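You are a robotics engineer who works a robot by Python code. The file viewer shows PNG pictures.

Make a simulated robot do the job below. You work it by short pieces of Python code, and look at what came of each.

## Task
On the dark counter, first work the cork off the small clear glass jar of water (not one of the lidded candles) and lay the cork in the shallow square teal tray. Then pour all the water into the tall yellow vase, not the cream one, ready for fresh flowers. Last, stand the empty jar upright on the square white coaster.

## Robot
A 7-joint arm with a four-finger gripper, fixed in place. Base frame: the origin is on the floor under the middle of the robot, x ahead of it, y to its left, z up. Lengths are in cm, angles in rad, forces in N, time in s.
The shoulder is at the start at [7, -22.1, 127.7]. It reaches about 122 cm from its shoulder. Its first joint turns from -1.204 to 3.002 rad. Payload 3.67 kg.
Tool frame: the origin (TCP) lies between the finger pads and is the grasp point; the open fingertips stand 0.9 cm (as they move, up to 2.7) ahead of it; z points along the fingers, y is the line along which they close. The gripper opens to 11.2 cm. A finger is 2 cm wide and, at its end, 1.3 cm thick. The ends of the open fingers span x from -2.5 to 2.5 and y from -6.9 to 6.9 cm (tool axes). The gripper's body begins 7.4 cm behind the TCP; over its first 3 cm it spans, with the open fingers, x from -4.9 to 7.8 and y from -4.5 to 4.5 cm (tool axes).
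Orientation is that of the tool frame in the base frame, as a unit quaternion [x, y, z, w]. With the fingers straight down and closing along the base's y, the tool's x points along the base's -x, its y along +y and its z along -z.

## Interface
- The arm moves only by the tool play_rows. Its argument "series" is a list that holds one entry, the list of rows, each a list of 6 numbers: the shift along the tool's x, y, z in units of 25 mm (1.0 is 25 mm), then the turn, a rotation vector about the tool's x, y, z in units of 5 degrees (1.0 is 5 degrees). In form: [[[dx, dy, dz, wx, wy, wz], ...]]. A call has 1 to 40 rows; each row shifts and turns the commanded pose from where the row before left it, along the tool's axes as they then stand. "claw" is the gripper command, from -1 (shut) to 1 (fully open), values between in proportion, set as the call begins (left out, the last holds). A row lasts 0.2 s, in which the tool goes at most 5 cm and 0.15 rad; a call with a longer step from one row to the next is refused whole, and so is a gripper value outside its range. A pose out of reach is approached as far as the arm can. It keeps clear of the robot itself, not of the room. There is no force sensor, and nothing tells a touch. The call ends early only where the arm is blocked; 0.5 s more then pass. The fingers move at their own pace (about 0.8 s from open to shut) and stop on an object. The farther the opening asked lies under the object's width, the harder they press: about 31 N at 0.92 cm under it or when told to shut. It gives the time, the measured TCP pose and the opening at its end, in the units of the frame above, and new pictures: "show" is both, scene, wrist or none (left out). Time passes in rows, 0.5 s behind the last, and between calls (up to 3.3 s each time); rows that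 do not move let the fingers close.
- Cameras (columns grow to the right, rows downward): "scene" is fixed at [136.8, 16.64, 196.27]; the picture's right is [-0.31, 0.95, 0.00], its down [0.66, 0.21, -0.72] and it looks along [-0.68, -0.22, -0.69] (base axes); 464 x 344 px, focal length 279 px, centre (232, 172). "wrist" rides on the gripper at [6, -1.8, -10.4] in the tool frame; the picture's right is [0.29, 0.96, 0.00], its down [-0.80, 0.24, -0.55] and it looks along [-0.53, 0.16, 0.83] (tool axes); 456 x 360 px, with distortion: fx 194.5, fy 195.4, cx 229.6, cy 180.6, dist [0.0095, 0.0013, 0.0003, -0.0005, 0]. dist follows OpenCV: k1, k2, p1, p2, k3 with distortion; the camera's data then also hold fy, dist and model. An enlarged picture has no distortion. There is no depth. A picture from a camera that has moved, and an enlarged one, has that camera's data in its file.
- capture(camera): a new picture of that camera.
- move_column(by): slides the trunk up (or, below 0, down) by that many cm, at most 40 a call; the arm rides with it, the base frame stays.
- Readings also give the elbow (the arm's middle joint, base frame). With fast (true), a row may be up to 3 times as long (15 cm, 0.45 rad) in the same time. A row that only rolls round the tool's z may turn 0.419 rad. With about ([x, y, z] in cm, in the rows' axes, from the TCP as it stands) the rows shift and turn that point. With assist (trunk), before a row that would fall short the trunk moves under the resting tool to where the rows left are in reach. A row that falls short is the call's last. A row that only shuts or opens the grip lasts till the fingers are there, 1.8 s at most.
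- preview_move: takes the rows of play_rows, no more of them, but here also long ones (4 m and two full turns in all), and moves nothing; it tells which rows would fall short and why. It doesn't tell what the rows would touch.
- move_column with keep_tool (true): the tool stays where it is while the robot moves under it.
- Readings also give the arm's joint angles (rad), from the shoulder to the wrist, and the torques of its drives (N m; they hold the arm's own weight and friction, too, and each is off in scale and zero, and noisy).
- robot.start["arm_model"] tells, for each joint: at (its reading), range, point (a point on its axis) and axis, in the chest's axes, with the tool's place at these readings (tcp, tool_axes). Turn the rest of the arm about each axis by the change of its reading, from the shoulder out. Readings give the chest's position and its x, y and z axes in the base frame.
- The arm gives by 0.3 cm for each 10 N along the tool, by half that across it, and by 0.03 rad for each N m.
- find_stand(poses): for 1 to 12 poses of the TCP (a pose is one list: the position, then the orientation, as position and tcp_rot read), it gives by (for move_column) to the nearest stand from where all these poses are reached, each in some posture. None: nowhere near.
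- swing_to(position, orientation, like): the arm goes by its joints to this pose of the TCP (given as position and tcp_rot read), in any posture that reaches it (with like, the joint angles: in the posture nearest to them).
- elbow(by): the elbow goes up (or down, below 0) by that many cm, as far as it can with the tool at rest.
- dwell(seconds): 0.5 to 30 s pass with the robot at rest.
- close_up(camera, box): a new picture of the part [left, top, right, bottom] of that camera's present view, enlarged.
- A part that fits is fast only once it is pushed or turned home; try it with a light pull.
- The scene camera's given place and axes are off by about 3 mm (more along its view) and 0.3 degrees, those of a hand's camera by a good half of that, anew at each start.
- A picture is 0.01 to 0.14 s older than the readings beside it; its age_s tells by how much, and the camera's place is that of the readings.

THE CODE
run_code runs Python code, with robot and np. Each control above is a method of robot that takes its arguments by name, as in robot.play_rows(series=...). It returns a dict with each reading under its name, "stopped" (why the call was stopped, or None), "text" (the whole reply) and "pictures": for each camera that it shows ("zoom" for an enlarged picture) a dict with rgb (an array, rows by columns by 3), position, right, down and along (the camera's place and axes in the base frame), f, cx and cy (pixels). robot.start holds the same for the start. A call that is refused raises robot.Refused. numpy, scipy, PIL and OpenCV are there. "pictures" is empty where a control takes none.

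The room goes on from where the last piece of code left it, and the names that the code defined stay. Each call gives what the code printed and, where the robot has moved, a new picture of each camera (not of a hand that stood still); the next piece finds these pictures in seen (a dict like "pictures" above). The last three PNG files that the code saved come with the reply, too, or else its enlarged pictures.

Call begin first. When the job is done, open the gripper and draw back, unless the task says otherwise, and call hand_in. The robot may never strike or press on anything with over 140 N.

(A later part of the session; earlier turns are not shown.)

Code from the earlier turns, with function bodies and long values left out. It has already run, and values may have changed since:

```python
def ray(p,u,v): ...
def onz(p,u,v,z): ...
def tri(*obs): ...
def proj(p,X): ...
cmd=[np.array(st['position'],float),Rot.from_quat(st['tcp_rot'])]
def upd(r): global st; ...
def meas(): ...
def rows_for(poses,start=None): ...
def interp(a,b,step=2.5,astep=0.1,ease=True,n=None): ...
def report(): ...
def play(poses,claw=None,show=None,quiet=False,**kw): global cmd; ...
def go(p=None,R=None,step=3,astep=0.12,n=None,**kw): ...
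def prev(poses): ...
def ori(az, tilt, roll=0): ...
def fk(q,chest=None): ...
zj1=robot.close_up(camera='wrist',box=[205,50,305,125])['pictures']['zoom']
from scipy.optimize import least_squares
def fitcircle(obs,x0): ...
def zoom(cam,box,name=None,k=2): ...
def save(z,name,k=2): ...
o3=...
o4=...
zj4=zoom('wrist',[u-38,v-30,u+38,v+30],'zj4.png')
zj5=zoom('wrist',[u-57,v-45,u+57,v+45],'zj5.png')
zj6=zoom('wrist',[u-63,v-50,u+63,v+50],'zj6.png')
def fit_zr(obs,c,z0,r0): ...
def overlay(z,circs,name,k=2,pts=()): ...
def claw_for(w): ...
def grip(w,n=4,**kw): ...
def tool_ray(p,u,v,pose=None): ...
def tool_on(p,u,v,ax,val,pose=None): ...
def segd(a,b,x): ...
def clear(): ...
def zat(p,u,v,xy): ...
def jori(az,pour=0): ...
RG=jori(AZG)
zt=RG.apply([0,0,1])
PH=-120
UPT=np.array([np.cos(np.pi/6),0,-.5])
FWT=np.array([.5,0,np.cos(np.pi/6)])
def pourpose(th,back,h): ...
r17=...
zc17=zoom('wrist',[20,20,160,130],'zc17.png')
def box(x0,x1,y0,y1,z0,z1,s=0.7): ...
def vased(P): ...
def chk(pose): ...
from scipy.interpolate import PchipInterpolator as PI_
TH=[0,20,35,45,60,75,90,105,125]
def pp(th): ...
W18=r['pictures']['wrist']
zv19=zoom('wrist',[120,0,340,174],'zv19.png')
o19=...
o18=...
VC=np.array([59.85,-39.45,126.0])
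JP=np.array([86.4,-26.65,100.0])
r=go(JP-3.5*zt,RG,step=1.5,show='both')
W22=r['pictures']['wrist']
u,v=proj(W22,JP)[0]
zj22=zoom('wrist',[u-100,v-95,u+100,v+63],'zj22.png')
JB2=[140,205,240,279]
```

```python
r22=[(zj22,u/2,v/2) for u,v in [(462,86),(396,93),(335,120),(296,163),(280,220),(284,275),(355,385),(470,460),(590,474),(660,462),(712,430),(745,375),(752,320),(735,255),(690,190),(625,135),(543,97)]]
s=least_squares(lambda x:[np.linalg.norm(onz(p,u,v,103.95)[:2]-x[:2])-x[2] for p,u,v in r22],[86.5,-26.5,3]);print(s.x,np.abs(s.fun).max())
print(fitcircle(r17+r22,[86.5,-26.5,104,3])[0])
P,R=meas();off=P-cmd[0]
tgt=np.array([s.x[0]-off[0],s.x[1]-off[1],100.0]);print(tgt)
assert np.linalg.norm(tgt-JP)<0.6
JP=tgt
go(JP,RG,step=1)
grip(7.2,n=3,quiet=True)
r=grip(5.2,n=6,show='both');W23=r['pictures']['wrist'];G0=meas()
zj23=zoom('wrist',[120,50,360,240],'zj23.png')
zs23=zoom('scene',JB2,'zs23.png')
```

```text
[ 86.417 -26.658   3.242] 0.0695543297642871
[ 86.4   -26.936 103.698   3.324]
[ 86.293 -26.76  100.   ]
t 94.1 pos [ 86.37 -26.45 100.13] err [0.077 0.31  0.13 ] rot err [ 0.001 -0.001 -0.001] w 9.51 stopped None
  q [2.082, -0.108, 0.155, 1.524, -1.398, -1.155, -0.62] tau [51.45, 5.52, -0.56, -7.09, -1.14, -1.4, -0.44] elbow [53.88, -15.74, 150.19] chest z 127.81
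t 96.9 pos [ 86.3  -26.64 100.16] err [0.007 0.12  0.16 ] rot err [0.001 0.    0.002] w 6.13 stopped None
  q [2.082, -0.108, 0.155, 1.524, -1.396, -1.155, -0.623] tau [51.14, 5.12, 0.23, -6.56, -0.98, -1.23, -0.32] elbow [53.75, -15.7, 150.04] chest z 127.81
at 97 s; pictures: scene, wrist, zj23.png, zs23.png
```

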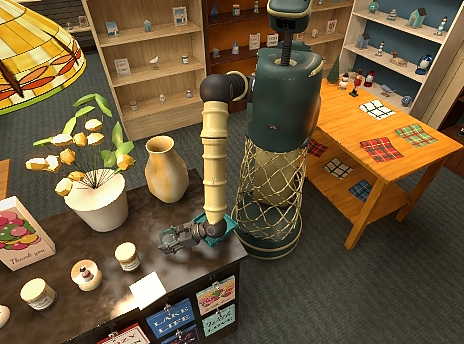

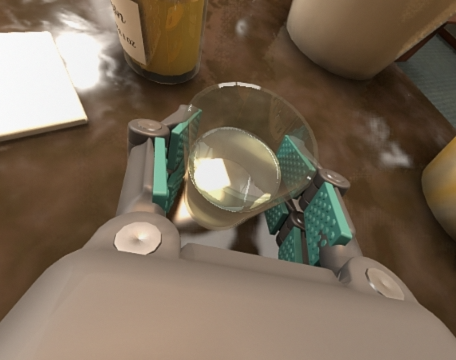

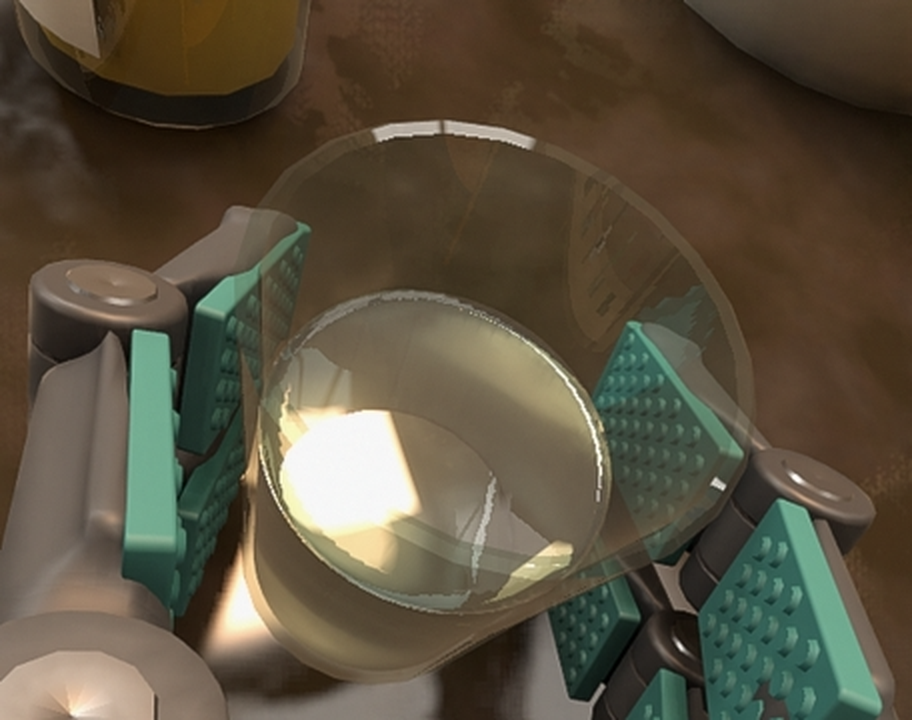

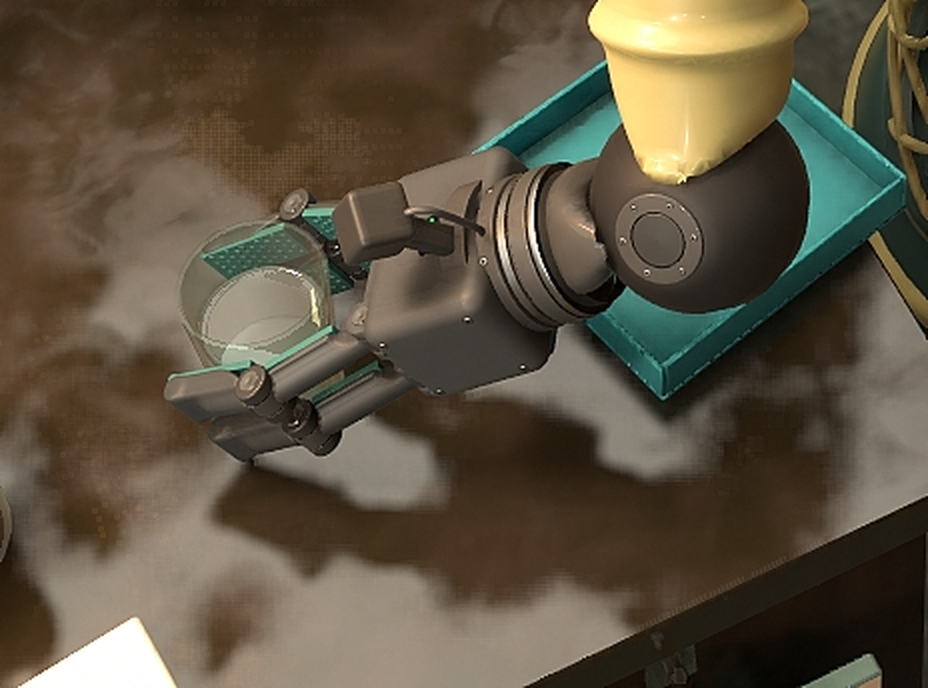

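```python
r23=[(zj23,u/2,v/2) for u,v in [(443,120),(372,130),(310,158),(262,202),(238,258),(537,138),(632,185),(705,265),(745,355),(752,430),(730,490),(680,540)]]
s=least_squares(lambda x:[np.linalg.norm(onz(p,u,v,103.95)[:2]-x[:2])-x[2] for p,u,v in r23],[86.5,-26.5,3]);print(s.x,np.abs(s.fun).max())
RIMC=G0[1].inv().apply(np.r_[s.x[:2],103.95]-G0[0]);print('rim centre in tool',RIMC,'planned',3.85*UPT)
r=go(JP+[0,0,6],RG,n=12,show='both');W24=r['pictures']['wrist']
zj24=zoom('wrist',[120,50,360,240],'zj24.png')
zs24=zoom('scene',JB2,'zs24.png')
```

```text
[ 86.17  -26.879   3.263] 0.07605791202055823
rim centre in tool [ 3.38   0.187 -1.726] planned [ 3.334  0.    -1.925]
t 99.8 pos [ 86.3  -26.57 105.95] err [ 0.007  0.19  -0.05 ] rot err [-0.    -0.001  0.001] w 6.13 stopped None
  q [2.171, -0.089, 0.178, 1.555, -1.379, -1.178, -0.681] tau [51.83, 5.78, -0.1, -8.31, -1.38, -1.55, -0.36] elbow [51.83, -16.7, 154.18] chest z 127.77
at 100 s; pictures: scene, wrist, zj24.png, zs24.png
```

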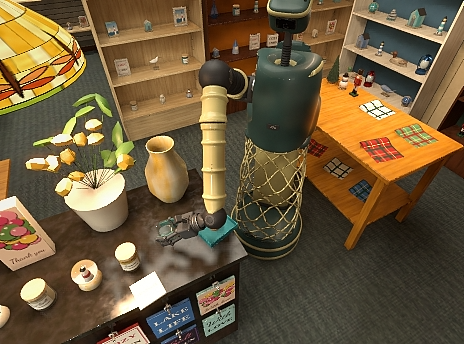

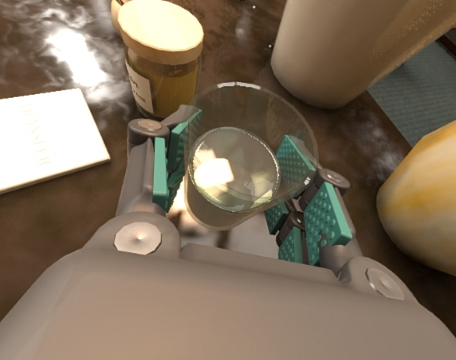

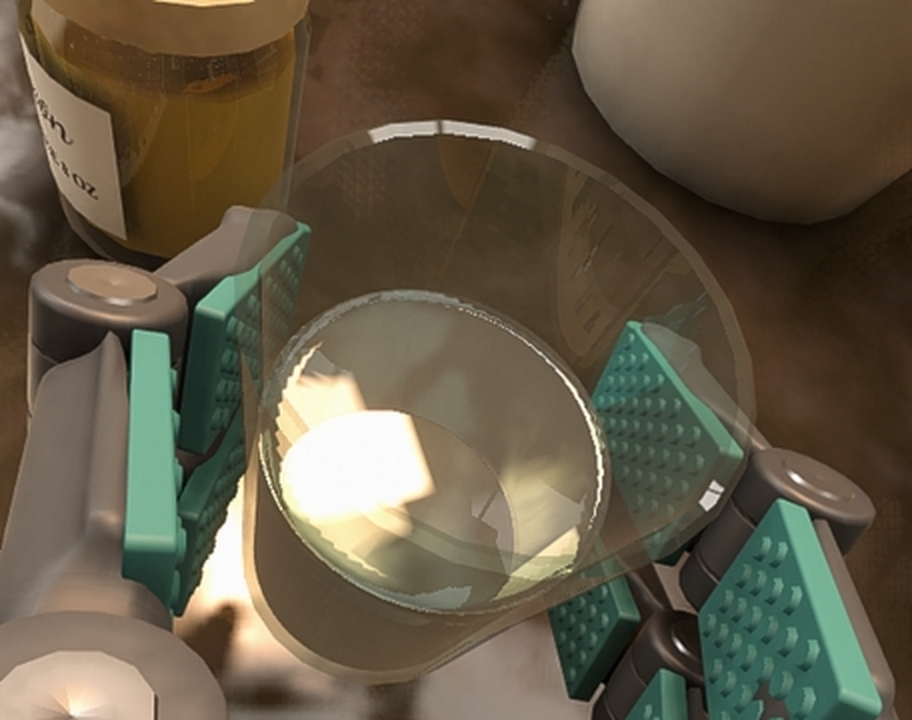

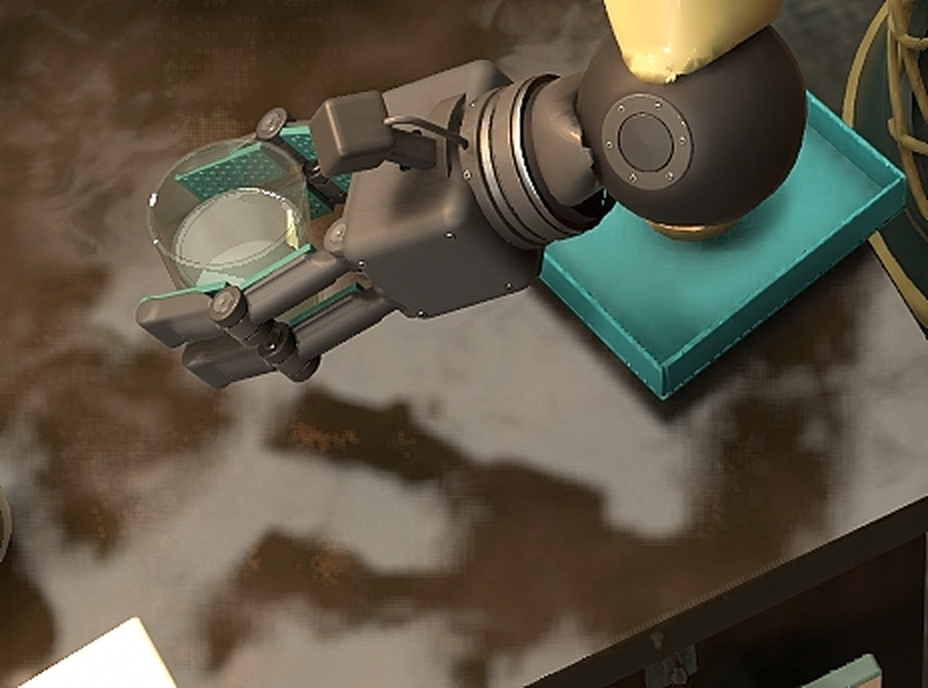

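```python
LIP=np.array([3.36,0,-1.82])+3.1*FWT
go([80,-17,120],RG,step=1.5,quiet=True)
go([70,-20,135],jori(PH),step=1.5,astep=0.07,quiet=True)
r=go(*pp(0),step=1.5,show='both');clear()
zj25=zoom('wrist',[120,50,360,240],'zj25.png')
PB=[125,100,205,160]
zs25=zoom('scene',PB,'zs25.png')
```

```text
t 112.1 pos [ 62.86 -34.26 132.99] err [0.158 0.25  0.21 ] rot err [ 0.003 -0.004  0.005] w 6.13 stopped None
  q [2.67, 0.051, 0.133, 1.815, -0.86, -1.672, -0.621] tau [38.19, 1.53, 0.79, -9.85, -1.35, -1.75, -0.42] elbow [33.58, -24.19, 172.28] chest z 127.66
  forearm axis to flowers [np.float64(24.8), np.float64(34.9), np.float64(30.0)] to vase rim 26.5
at 112 s; pictures: scene, wrist, zj25.png, zs25.png
```

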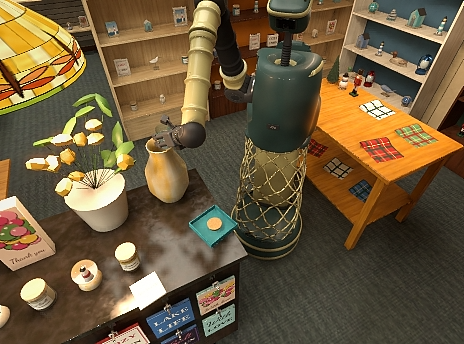

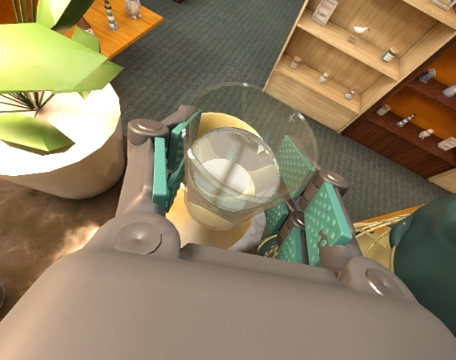

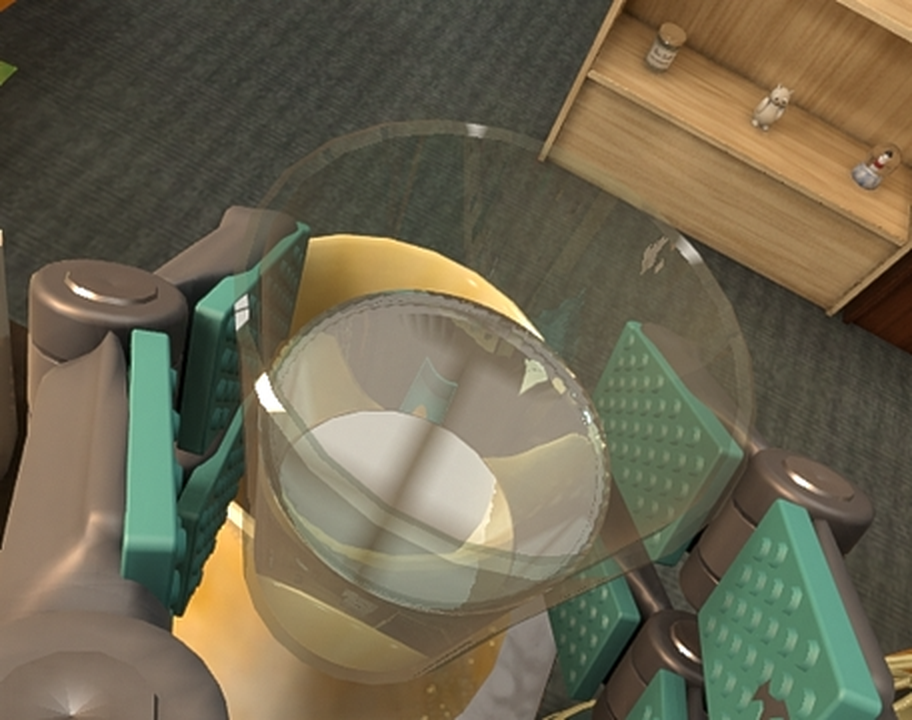

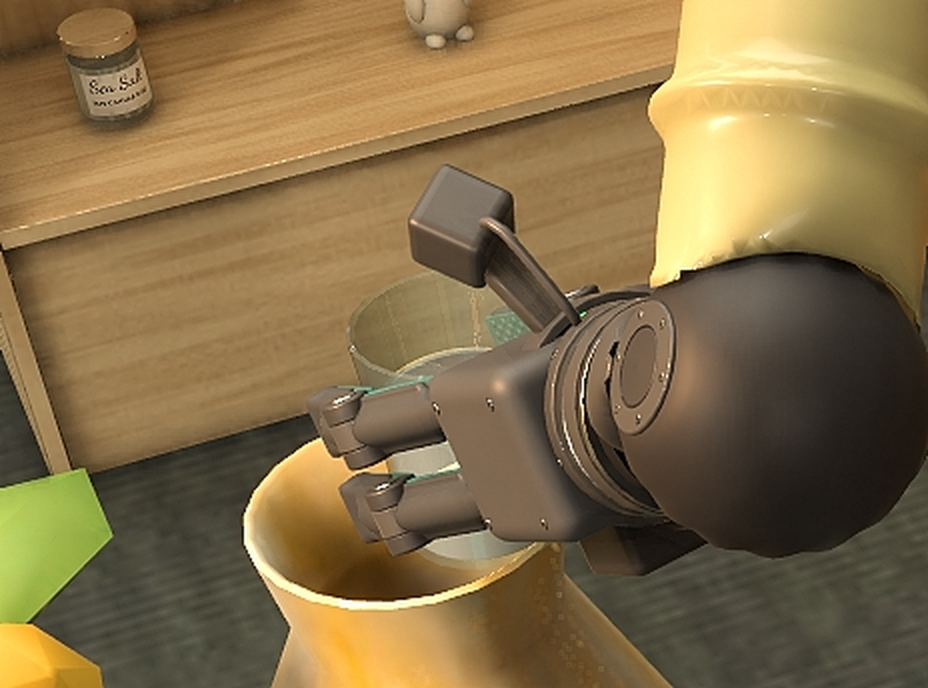

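```python
BK=PI_(TH,[2.5,2.1,1.6,1.4,1.3,1.2,1.0,0.7,0.4]);HH=PI_(TH,[10.6,9.4,7.7,6.4,4.6,3.3,2.6,2.5,2.5])
for t in (0,20,35,45,60,75,90,105,120): print(t,chk(pp(t))[:2])
ts=38*np.array([(lambda s:s*s*(3-2*s))(i/24) for i in range(1,25)])
r=play([pp(t) for t in ts],show='both');W26=r['pictures']['wrist'];clear()
P,R=meas();L=P+R.apply(LIP);print('lip',L,L-VC)
zj26=zoom('wrist',[120,10,360,200])
overlay(zj26,[(*VC,5.7)],'zj26.png',pts=[L,np.r_[L[:2],126]])
zs26=zoom('scene',PB,'zs26.png')
```

```text
0 (np.float64(3.4), np.float64(2.6))
20 (np.float64(3.8), np.float64(1.9))
35 (np.float64(3.9), np.float64(1.2))
45 (np.float64(3.7), np.float64(1.5))
60 (np.float64(3.1), np.float64(1.8))
75 (np.float64(2.4), np.float64(2.1))
90 (np.float64(2.5), np.float64(2.7))
105 (np.float64(3.1), np.float64(2.5))
120 (np.float64(3.8), np.float64(2.5))
t 117.2 pos [ 63.29 -33.7  132.13] err [ 0.238  0.204 -0.152] rot err [-0.002 -0.006  0.006] w 6.13 stopped None
  q [2.826, 0.358, 0.216, 1.874, -0.717, -1.363, -0.613] tau [32.97, -8.55, 7.34, -10.45, -0.8, -0.82, -0.33] elbow [25.53, -39.58, 173.11] chest z 127.72
  forearm axis to flowers [np.float64(26.4), np.float64(28.0), np.float64(28.6)] to vase rim 28.2
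lip [ 60.872 -37.936 133.161] [1.022 1.514 7.161]
at 118 s; pictures: scene, wrist, zj26.png, zs26.png
```

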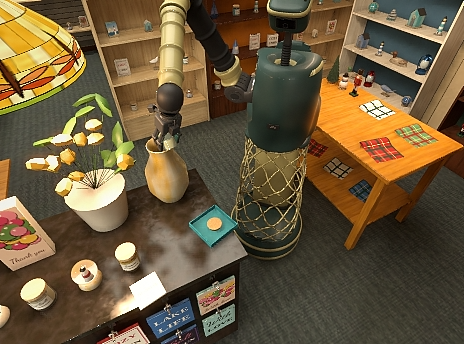

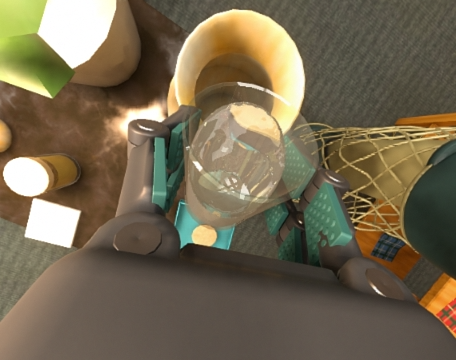

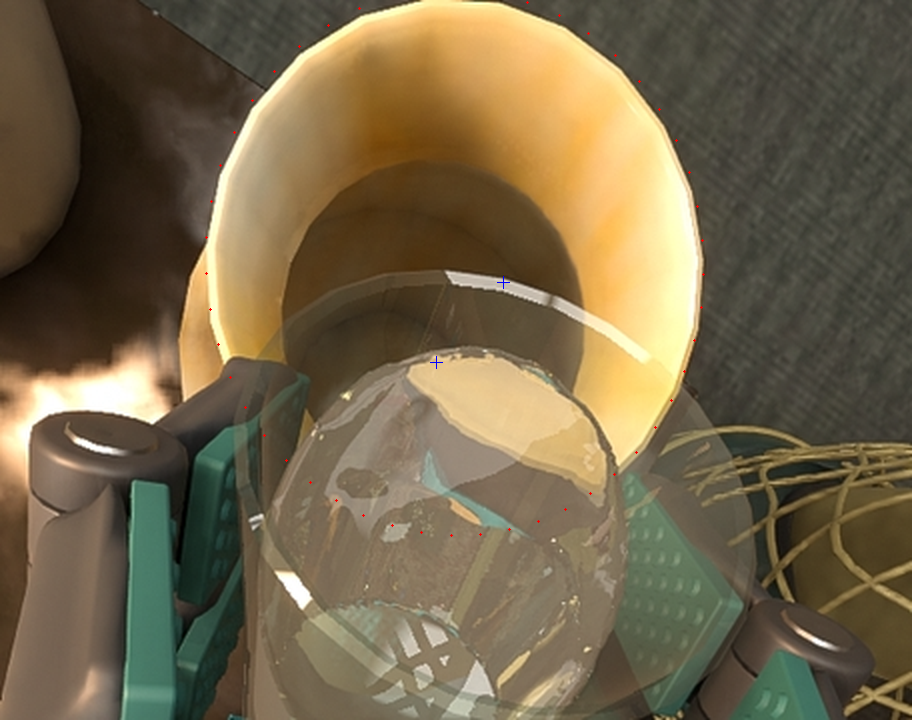

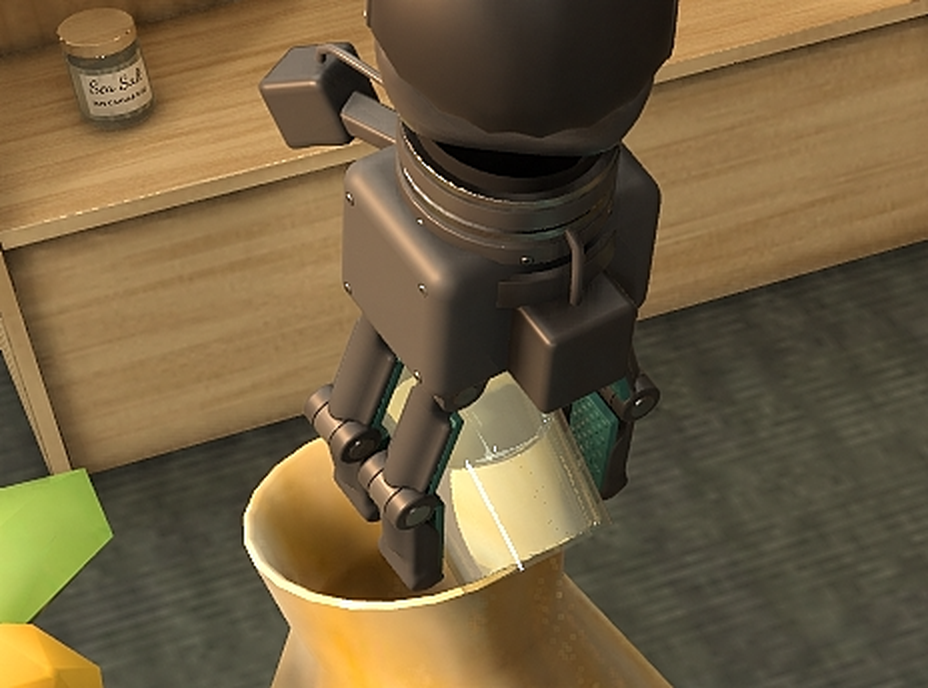

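```python
ts=38+np.cumsum([1,1.5]+[2]*37+[1.5]);print(ts[-1],len(ts))
r=play([pp(t) for t in ts],show='both');W27=r['pictures']['wrist'];clear()
P,R=meas();L=P+R.apply(LIP);print('lip',L,L-VC)
zj27=zoom('wrist',[120,10,360,240],'zj27.png')
zs27=zoom('scene',PB,'zs27.png')
zs27b=zoom('scene',[125,150,245,240],'zs27b.png')
```

```text
116.0 40
t 126.5 pos [ 60.97 -36.99 133.  ] err [-0.155  0.251 -0.054] rot err [ 0.006 -0.003 -0.007] w 6.13 stopped None
  q [2.745, 1.534, 0.759, 2.075, -0.88, -0.998, -0.559] tau [20.15, -31.65, 18.3, 0.61, 0.48, 1.14, -0.4] elbow [11.5, -74.17, 130.73] chest z 127.4
  forearm axis to flowers [np.float64(35.2), np.float64(16.2), np.float64(26.4)] to vase rim 21.7
lip [ 59.958 -38.712 128.432] [0.108 0.738 2.432]
at 126 s; pictures: scene, wrist, zj27.png, zs27.png, zs27b.png
```

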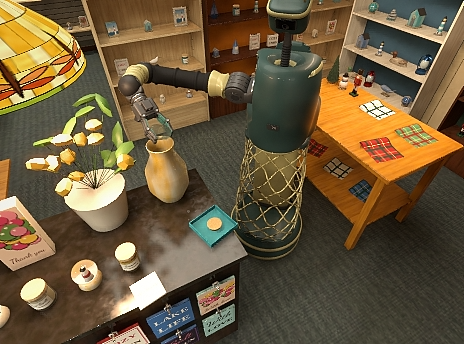

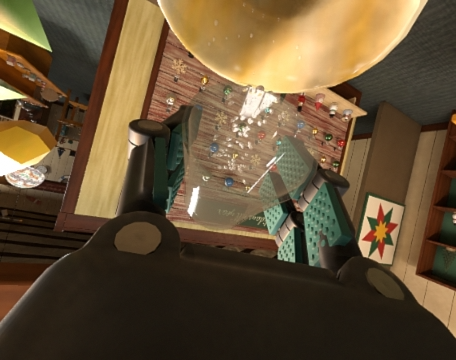

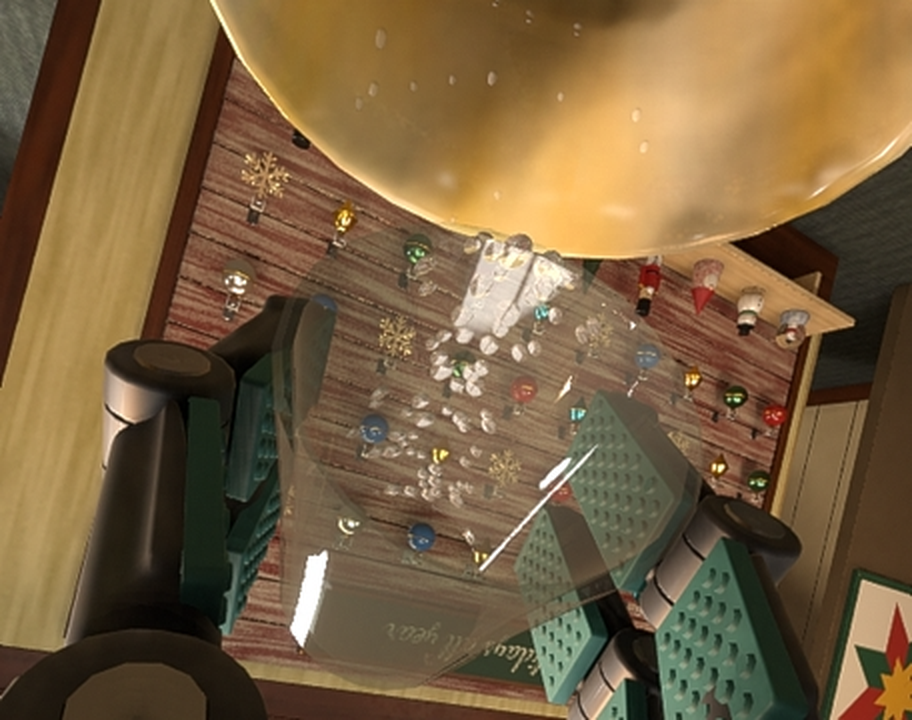

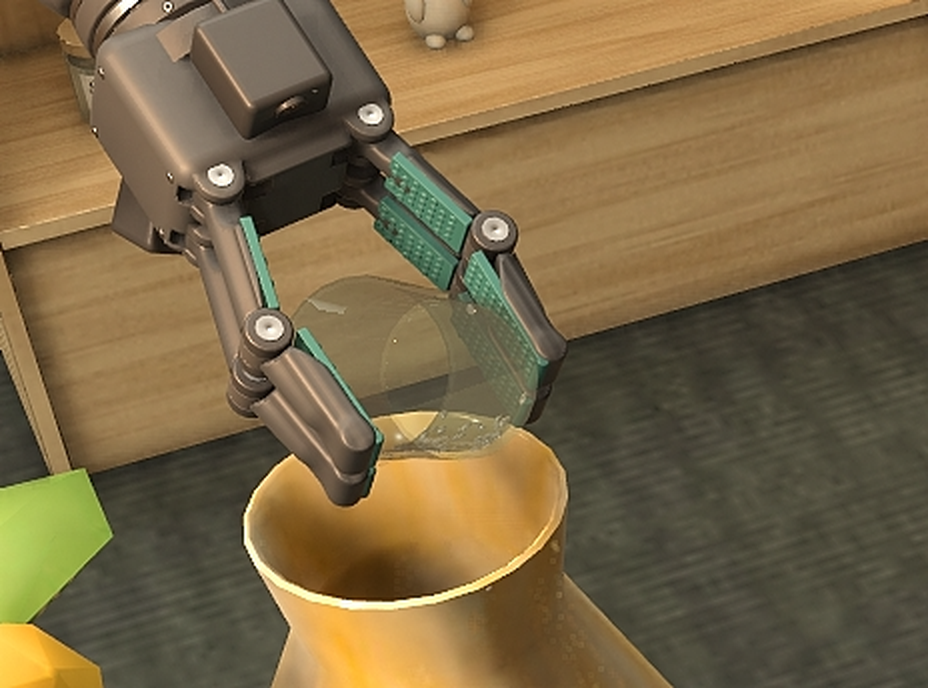

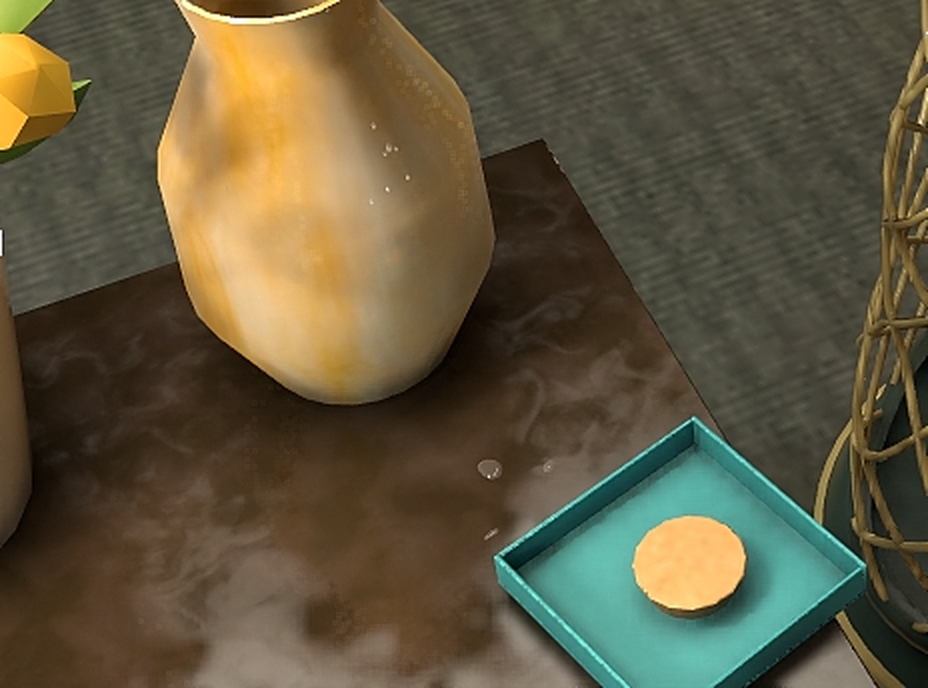

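```python
def pq(th):
    if th<=116: return pp(th)
    s=(th-116)/24
    return pourpose(th,float(BK(116))*(1-s)+0.0*s,2.5+max(0,th-125)*0.08)
for t in (116,125,130,135,140): print(t,chk(pq(t)))
prev([pq(t) for t in (125,130,135,140)])
r=play([pq(t) for t in np.arange(118,137,2)]);clear()
upd(robot.dwell(seconds=6))
zj28=zoom('wrist',[150,40,330,240],'zj28.png')
zs28=zoom('scene',[115,90,205,160],'zs28.png')
```

```text
116 (np.float64(3.6), np.float64(2.5), [14.3, 8.5, 8.7])
125 (np.float64(4.0), np.float64(2.5), [14.8, 8.5, 8.7])
130 (np.float64(4.1), np.float64(2.9), [15.1, 8.6, 8.7])
135 (np.float64(3.9), np.float64(3.3), [15.5, 8.8, 8.7])
140 (np.float64(3.7), np.float64(3.7), [16.0, 8.9, 8.7])
every row is in reach
t 129.0 pos [ 60.04 -38.96 134.29] err [-0.028  0.113 -0.063] rot err [ 0.003 -0.002 -0.002] w 6.13 stopped None
  q [2.669, 1.709, 0.813, 2.101, -0.691, -0.826, -0.782] tau [18.12, -32.43, 18.06, 3.0, 0.62, 1.15, -0.4] elbow [7.15, -73.9, 122.95] chest z 128.12
  forearm axis to flowers [np.float64(38.1), np.float64(19.8), np.float64(28.0)] to vase rim 20.4
at 135 s; pictures: scene, wrist, zj28.png, zs28.png
```

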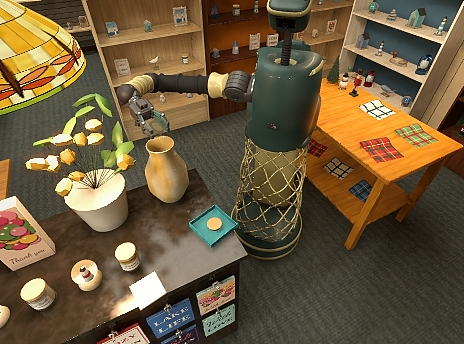

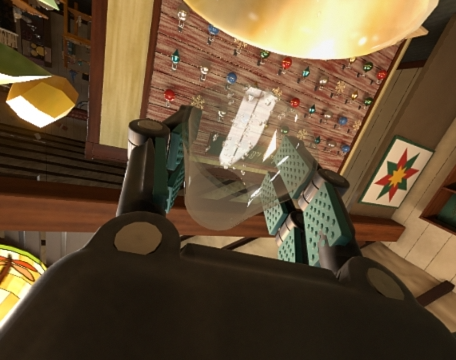

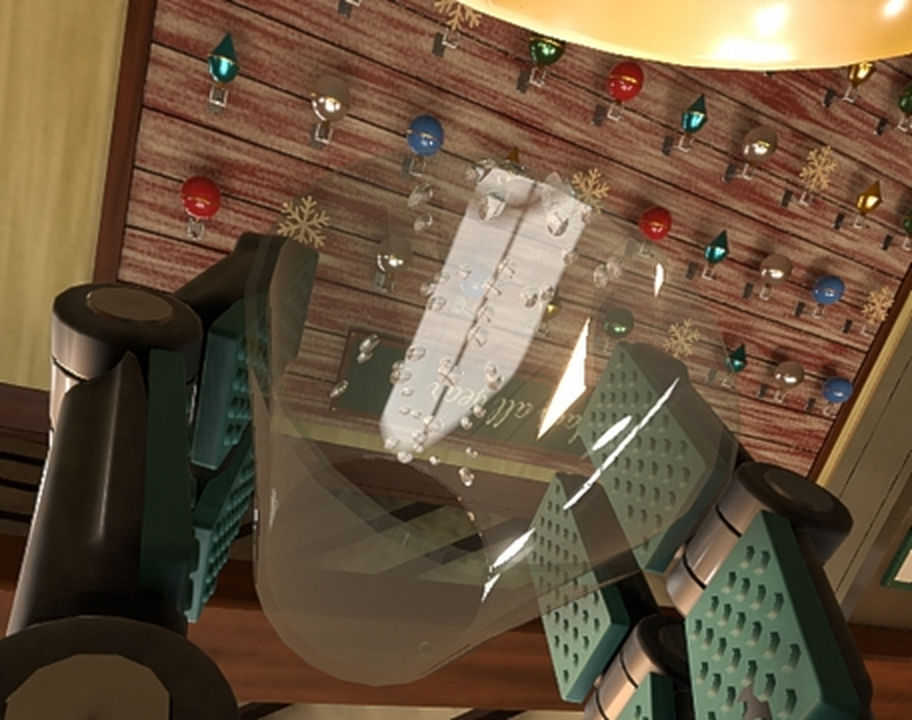

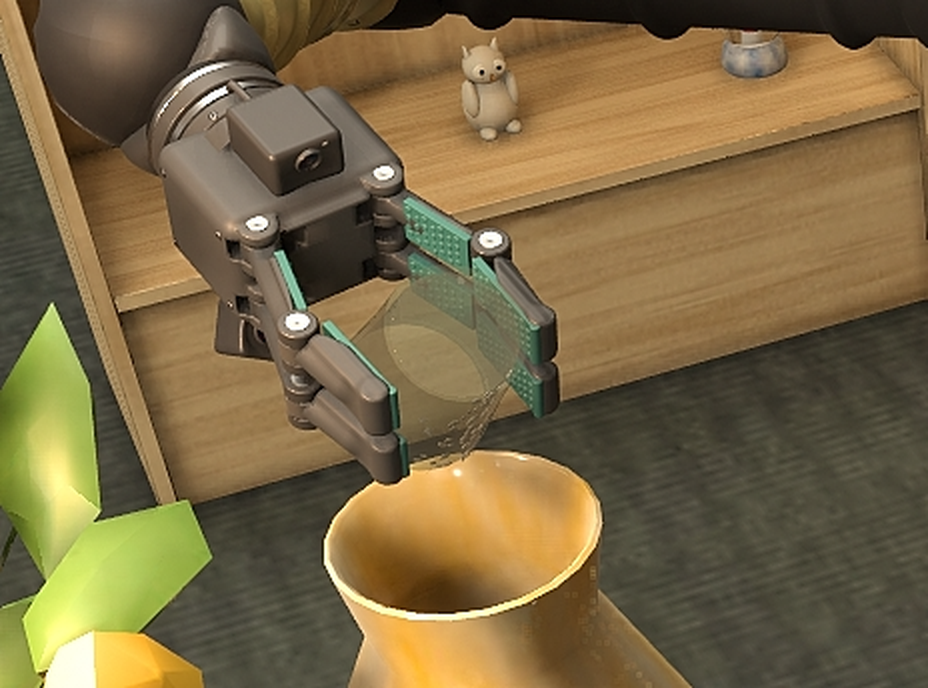

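```python
p,R=cmd[0].copy(),cmd[1]
ps=[]
for k in range(3): ps+=[(p+[0,0,1],R),(p+[0,0,2],R),(p+[0,0,2],R),(p,R),(p,R),(p,R)]
play(ps)
upd(robot.dwell(seconds=8))
zj29=zoom('wrist',[150,40,330,240],'zj29.png')
```

```text
t 138.8 pos [ 60.22 -38.93 134.32] err [ 0.152  0.143 -0.033] rot err [ 0.001  0.    -0.005] w 6.13 stopped None
  q [2.583, 1.695, 0.888, 2.098, -0.667, -0.819, -0.799] tau [17.06, -30.34, 18.33, 2.59, 0.63, 1.06, -0.39] elbow [7.05, -74.07, 123.61] chest z 127.83
at 147 s; pictures: scene, wrist, zj29.png
```

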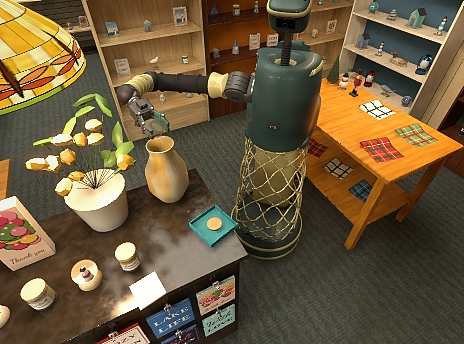

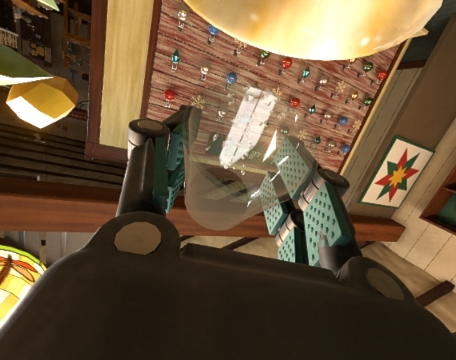

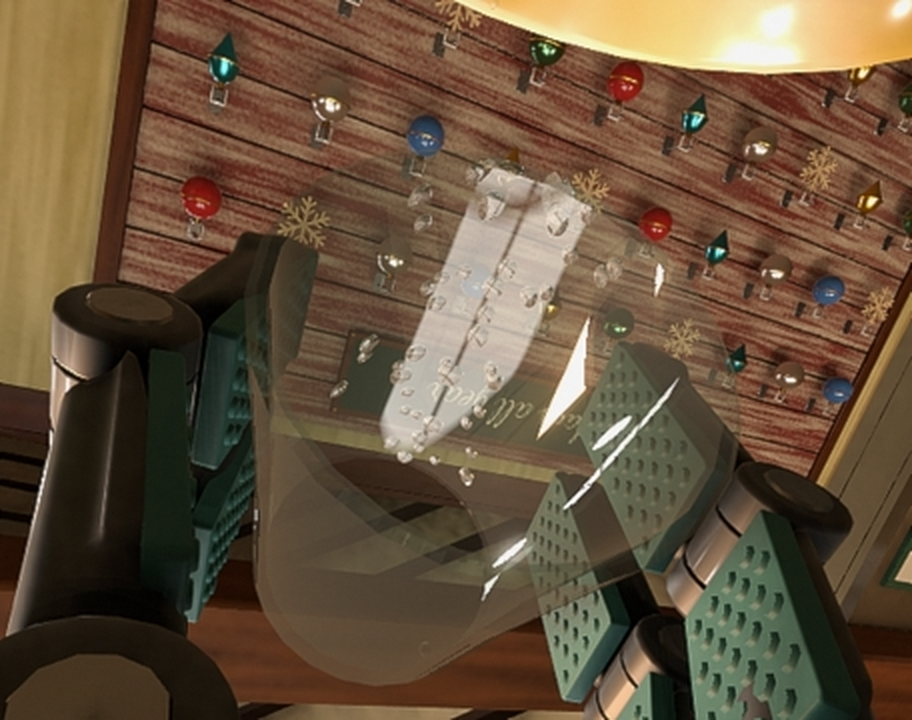

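```python
up=np.array([0,0,0.8])
r=play([(pq(t)[0]+up,pq(t)[1]) for t in np.arange(132,55,-4)],show='both');W30=r['pictures']['wrist'];clear()
zv30=zoom('wrist',[150,0,330,142],'zv30.png')
r=play([(pq(t)[0]+up,pq(t)[1]) for t in np.arange(52,-1,-4)]);clear()
r=go([70,-20,135],jori(PH),step=2,show='both');clear()
zj31=zoom('wrist',[120,50,360,240],'zj31.png')
zs31=zoom('scene',[150,170,230,230],'zs31.png')
```

```text
t 151.1 pos [ 62.91 -33.71 132.41] err [-0.081  0.3    0.056] rot err [-0.002  0.001  0.001] w 6.13 stopped None
  q [2.573, 0.951, 0.84, 1.916, -1.054, -1.614, -0.295] tau [31.26, -17.25, 16.08, -5.21, -0.33, -0.38, -0.38] elbow [26.49, -63.02, 153.83] chest z 127.74
  forearm axis to flowers [np.float64(27.7), np.float64(21.2), np.float64(27.6)] to vase rim 28.3
t 154.4 pos [ 62.7  -34.39 133.7 ] err [-0.002  0.12   0.12 ] rot err [ 0.003 -0.004 -0.003] w 6.13 stopped None
  q [2.615, 0.298, 0.363, 1.812, -1.018, -1.904, -0.461] tau [38.19, -4.06, 7.55, -8.66, -0.86, -1.63, -0.39] elbow [34.91, -36.45, 169.31] chest z 127.7
  forearm axis to flowers [np.float64(25.0), np.float64(31.5), np.float64(29.9)] to vase rim 26.4
t 157.5 pos [ 69.97 -19.81 135.08] err [-0.03  0.19  0.08] rot err [ 0.002 -0.003 -0.004] w 6.13 stopped None
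  q [2.555, -0.127, 0.23, 1.532, -0.698, -1.834, -0.654] tau [42.74, 9.89, -0.57, -11.01, -1.18, -1.56, -0.4] elbow [38.37, -14.82, 168.63] chest z 127.66
  forearm axis to flowers [np.float64(37.2), np.float64(47.0), np.float64(43.8)] to vase rim 38.7
at 157 s; pictures: scene, wrist, zv30.png, zj31.png, zs31.png
```

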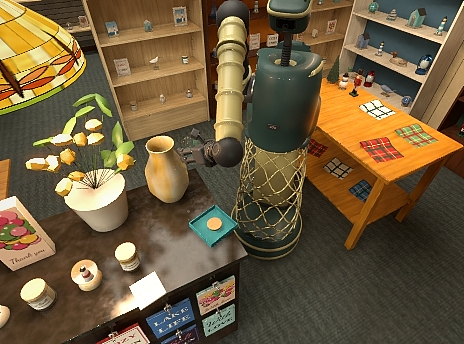

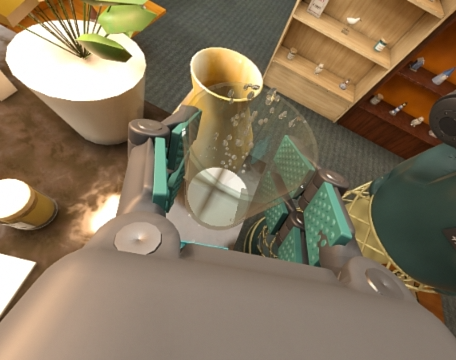

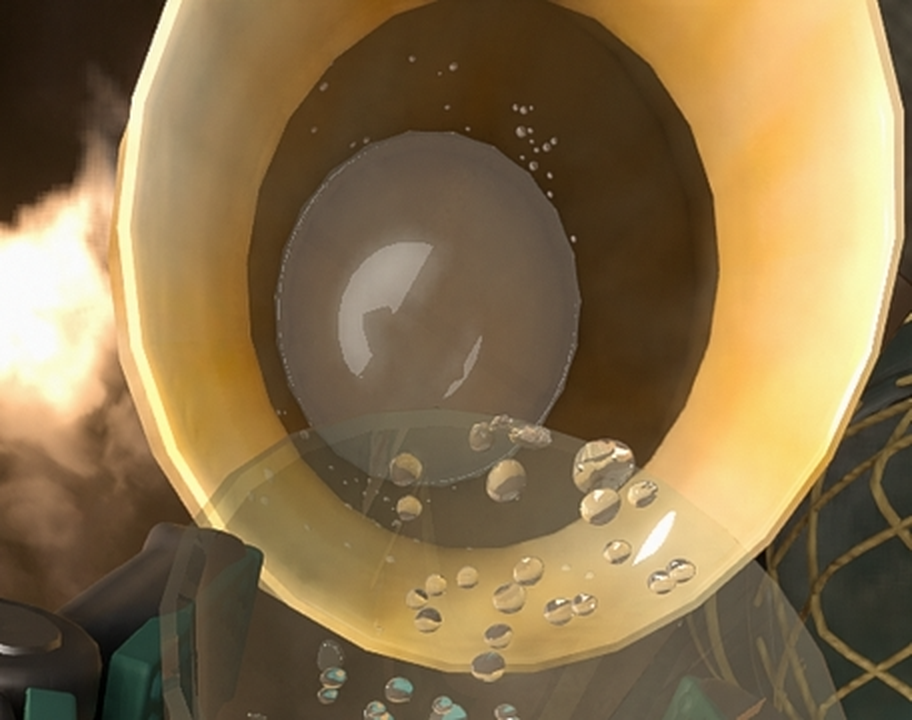

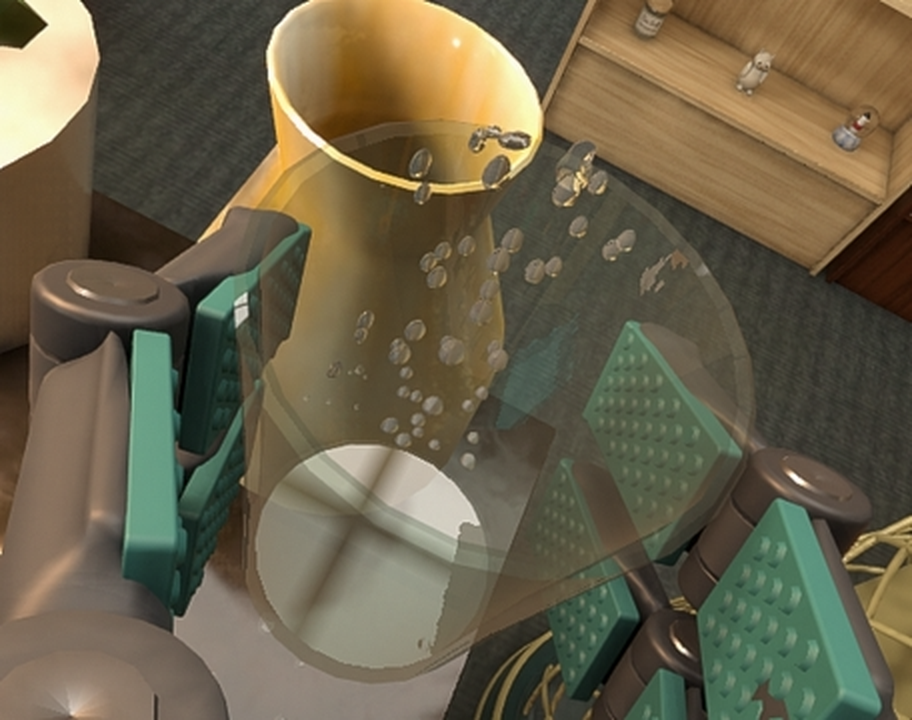

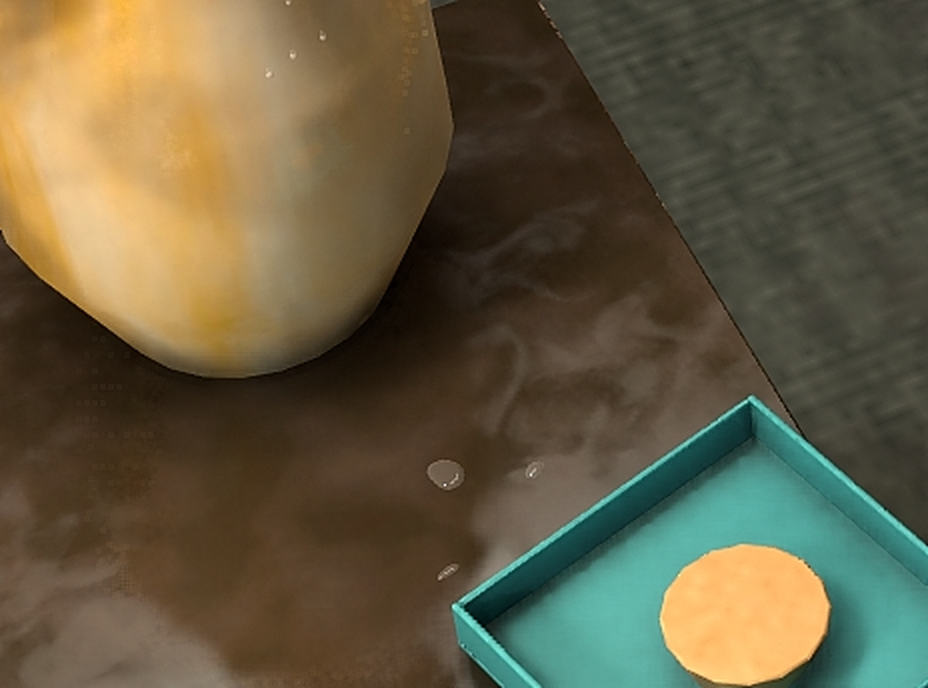

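```python
cs=[]
for a,b in [((541,373),(830,458)),((796,350),(224,565)),((793,537),(80,172)),((563,540),(648,128))]:
    X,e=tri((zj1,a[0]/2,a[1]/2),(zc17,b[0]/2,b[1]/2));cs.append(X);print(X,e)
CC=np.mean(cs,0);print(CC)
RP=jori(-55)
prev([(np.array([82,-14,122.]),jori(-75)),(np.array([98,-17,110.]),RP),(np.array([105.2,-25.9,104]),RP),(np.array([105.2,-25.9,100.5]),RP)])
go([82,-14,122],jori(-75),step=2.5,quiet=True)
r=go([96,-14,108],RP,step=2.5,show='both');W32=r['pictures']['wrist'];clear()
u,v=proj(W32,CC)[0];print(u,v)
zc32=zoom('wrist',[u-76,v-60,u+76,v+60],'zc32.png')
```

```text
[ 96.086 -24.761  99.341] [0.04, 0.04]
[104.169 -19.206  96.039] [0.16, 0.16]
[113.414 -25.749  95.462] [0.03, 0.03]
[106.445 -33.273  96.289] [0.04, 0.04]
[105.029 -25.747  96.783]
every row is in reach
t 163.5 pos [ 96.15 -13.69 107.98] err [ 0.15  0.31 -0.02] rot err [-0.004 -0.002  0.   ] w 6.13 stopped None
  q [2.129, -0.209, 0.22, 1.368, -1.463, -1.045, -0.876] tau [53.21, 9.58, -0.03, -9.86, -1.41, -1.22, -0.38] elbow [51.9, -10.61, 151.48] chest z 127.86
  forearm axis to flowers [np.float64(36.7), np.float64(46.0), np.float64(40.9)] to vase rim 31.3
220.99032910195967 119.09850531139864
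at 164 s; pictures: scene, wrist, zc32.png
```

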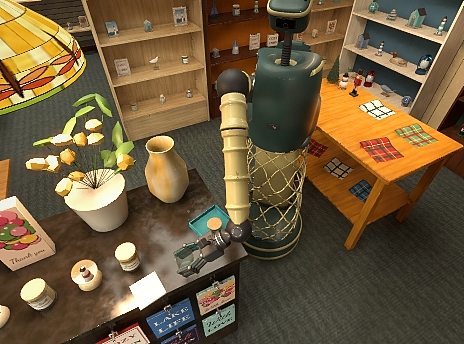

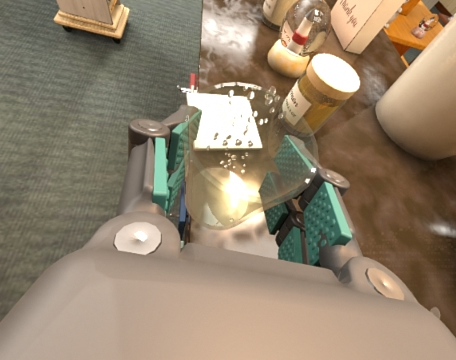

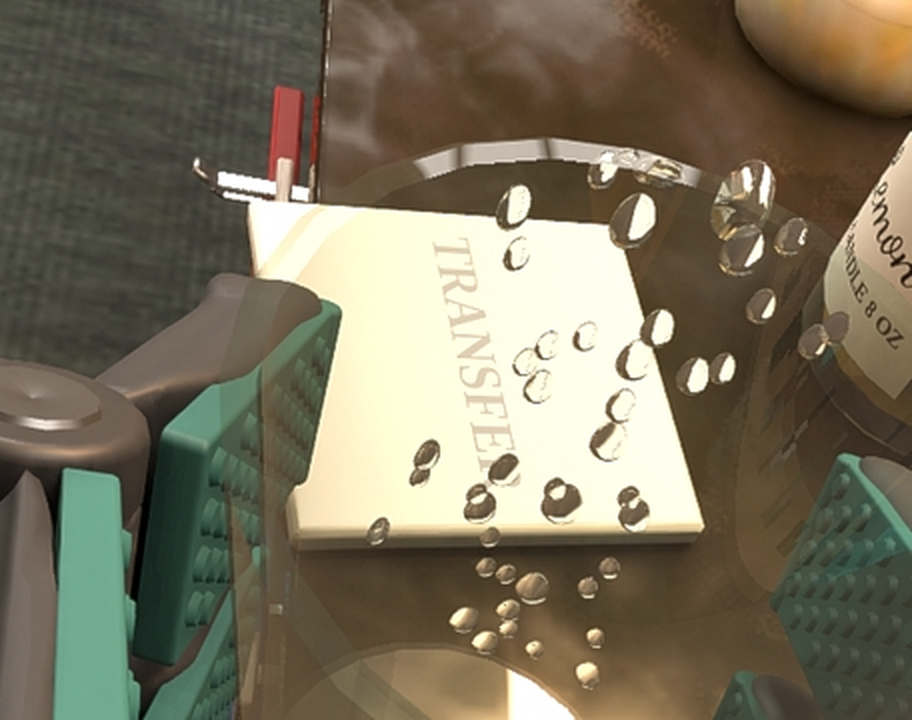

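```python
X1,e=tri((zc32,703/2,527/2),(zc17,830/2,458/2),(zj4,357/2,38/2),(zj5,288/2,122/2),(zj6,349/2,533/2));print(X1,e)
X2,e=tri((zc32,292/2,530/2),(zc17,224/2,565/2),(zj1,796/2,350/2));print(X2,e)
X3,e=tri((zc32,248/2,203/2),(zc17,80/2,172/2),(zj1,793/2,537/2));print(X3,e)
for z in (96.3,96.5):
    print(z,np.mean([onz(zc32,u/2,v/2,z) for u,v in [(703,527),(292,530),(248,203),(618,228)]],0),np.mean([onz(zc17,u/2,v/2,z) for u,v in [(830,458),(224,565),(80,172),(648,128)]],0))
T=onz(zc17,830/2,456/2,96.4);print('thick',T,zat(zc17,831/2,485/2,T[:2]))
T=onz(zc17,500/2,516/2,96.4);
o,d=ray(zc17,505/2,549/2);e_=onz(zc17,830/2,458/2,96.4)-onz(zc17,224/2,565/2,96.4);n_=np.cross(e_,[0,0,1]);print(o+d*((T-o)@n_)/(d@n_))
print('grasp z',G0[0][2])
```

```text
[ 97.899 -27.262  96.332] [0.28, 0.18, 0.15, 0.08, 0.19]
[103.839 -19.126  96.43 ] [0.25, 0.1, 0.28]
[111.823 -24.816  96.724] [0.23, 0.11, 0.32]
96.3 [104.939 -26.459  96.3  ] [105.22 -26.24  96.3 ]
96.5 [104.84  -26.292  96.5  ] [105.012 -26.078  96.5  ]
thick [ 98.099 -27.328  96.4  ] [ 98.146 -27.29   95.676]
[101.647 -22.402  95.653]
grasp z 100.16
at 164 s; pictures: none, as the robot has not moved
```

```python
CP=np.array([104.75,-26.3,0])
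go(CP+[0,0,105],RP,step=2,quiet=True)
r=go(CP+[0,0,101.3],RP,step=0.8,show='both');W33=r['pictures']['wrist'];clear()
zj33=zoom('wrist',[120,50,360,240],'zj33.png')
CB=[110,245,190,315]
zs33=zoom('scene',CB,'zs33.png')
```

```text
t 168.2 pos [104.86 -26.24 101.25] err [ 0.11  0.06 -0.05] rot err [-0.004 -0.002  0.   ] w 6.13 stopped None
  q [1.927, -0.077, 0.131, 1.11, -1.538, -0.942, -0.984] tau [58.94, 4.3, -0.43, -10.68, -1.41, -1.04, -0.39] elbow [56.81, -17.69, 142.53] chest z 127.71
  forearm axis to flowers [np.float64(26.1), np.float64(37.5), np.float64(30.0)] to vase rim 20.6
at 168 s; pictures: scene, wrist, zj33.png, zs33.png
```

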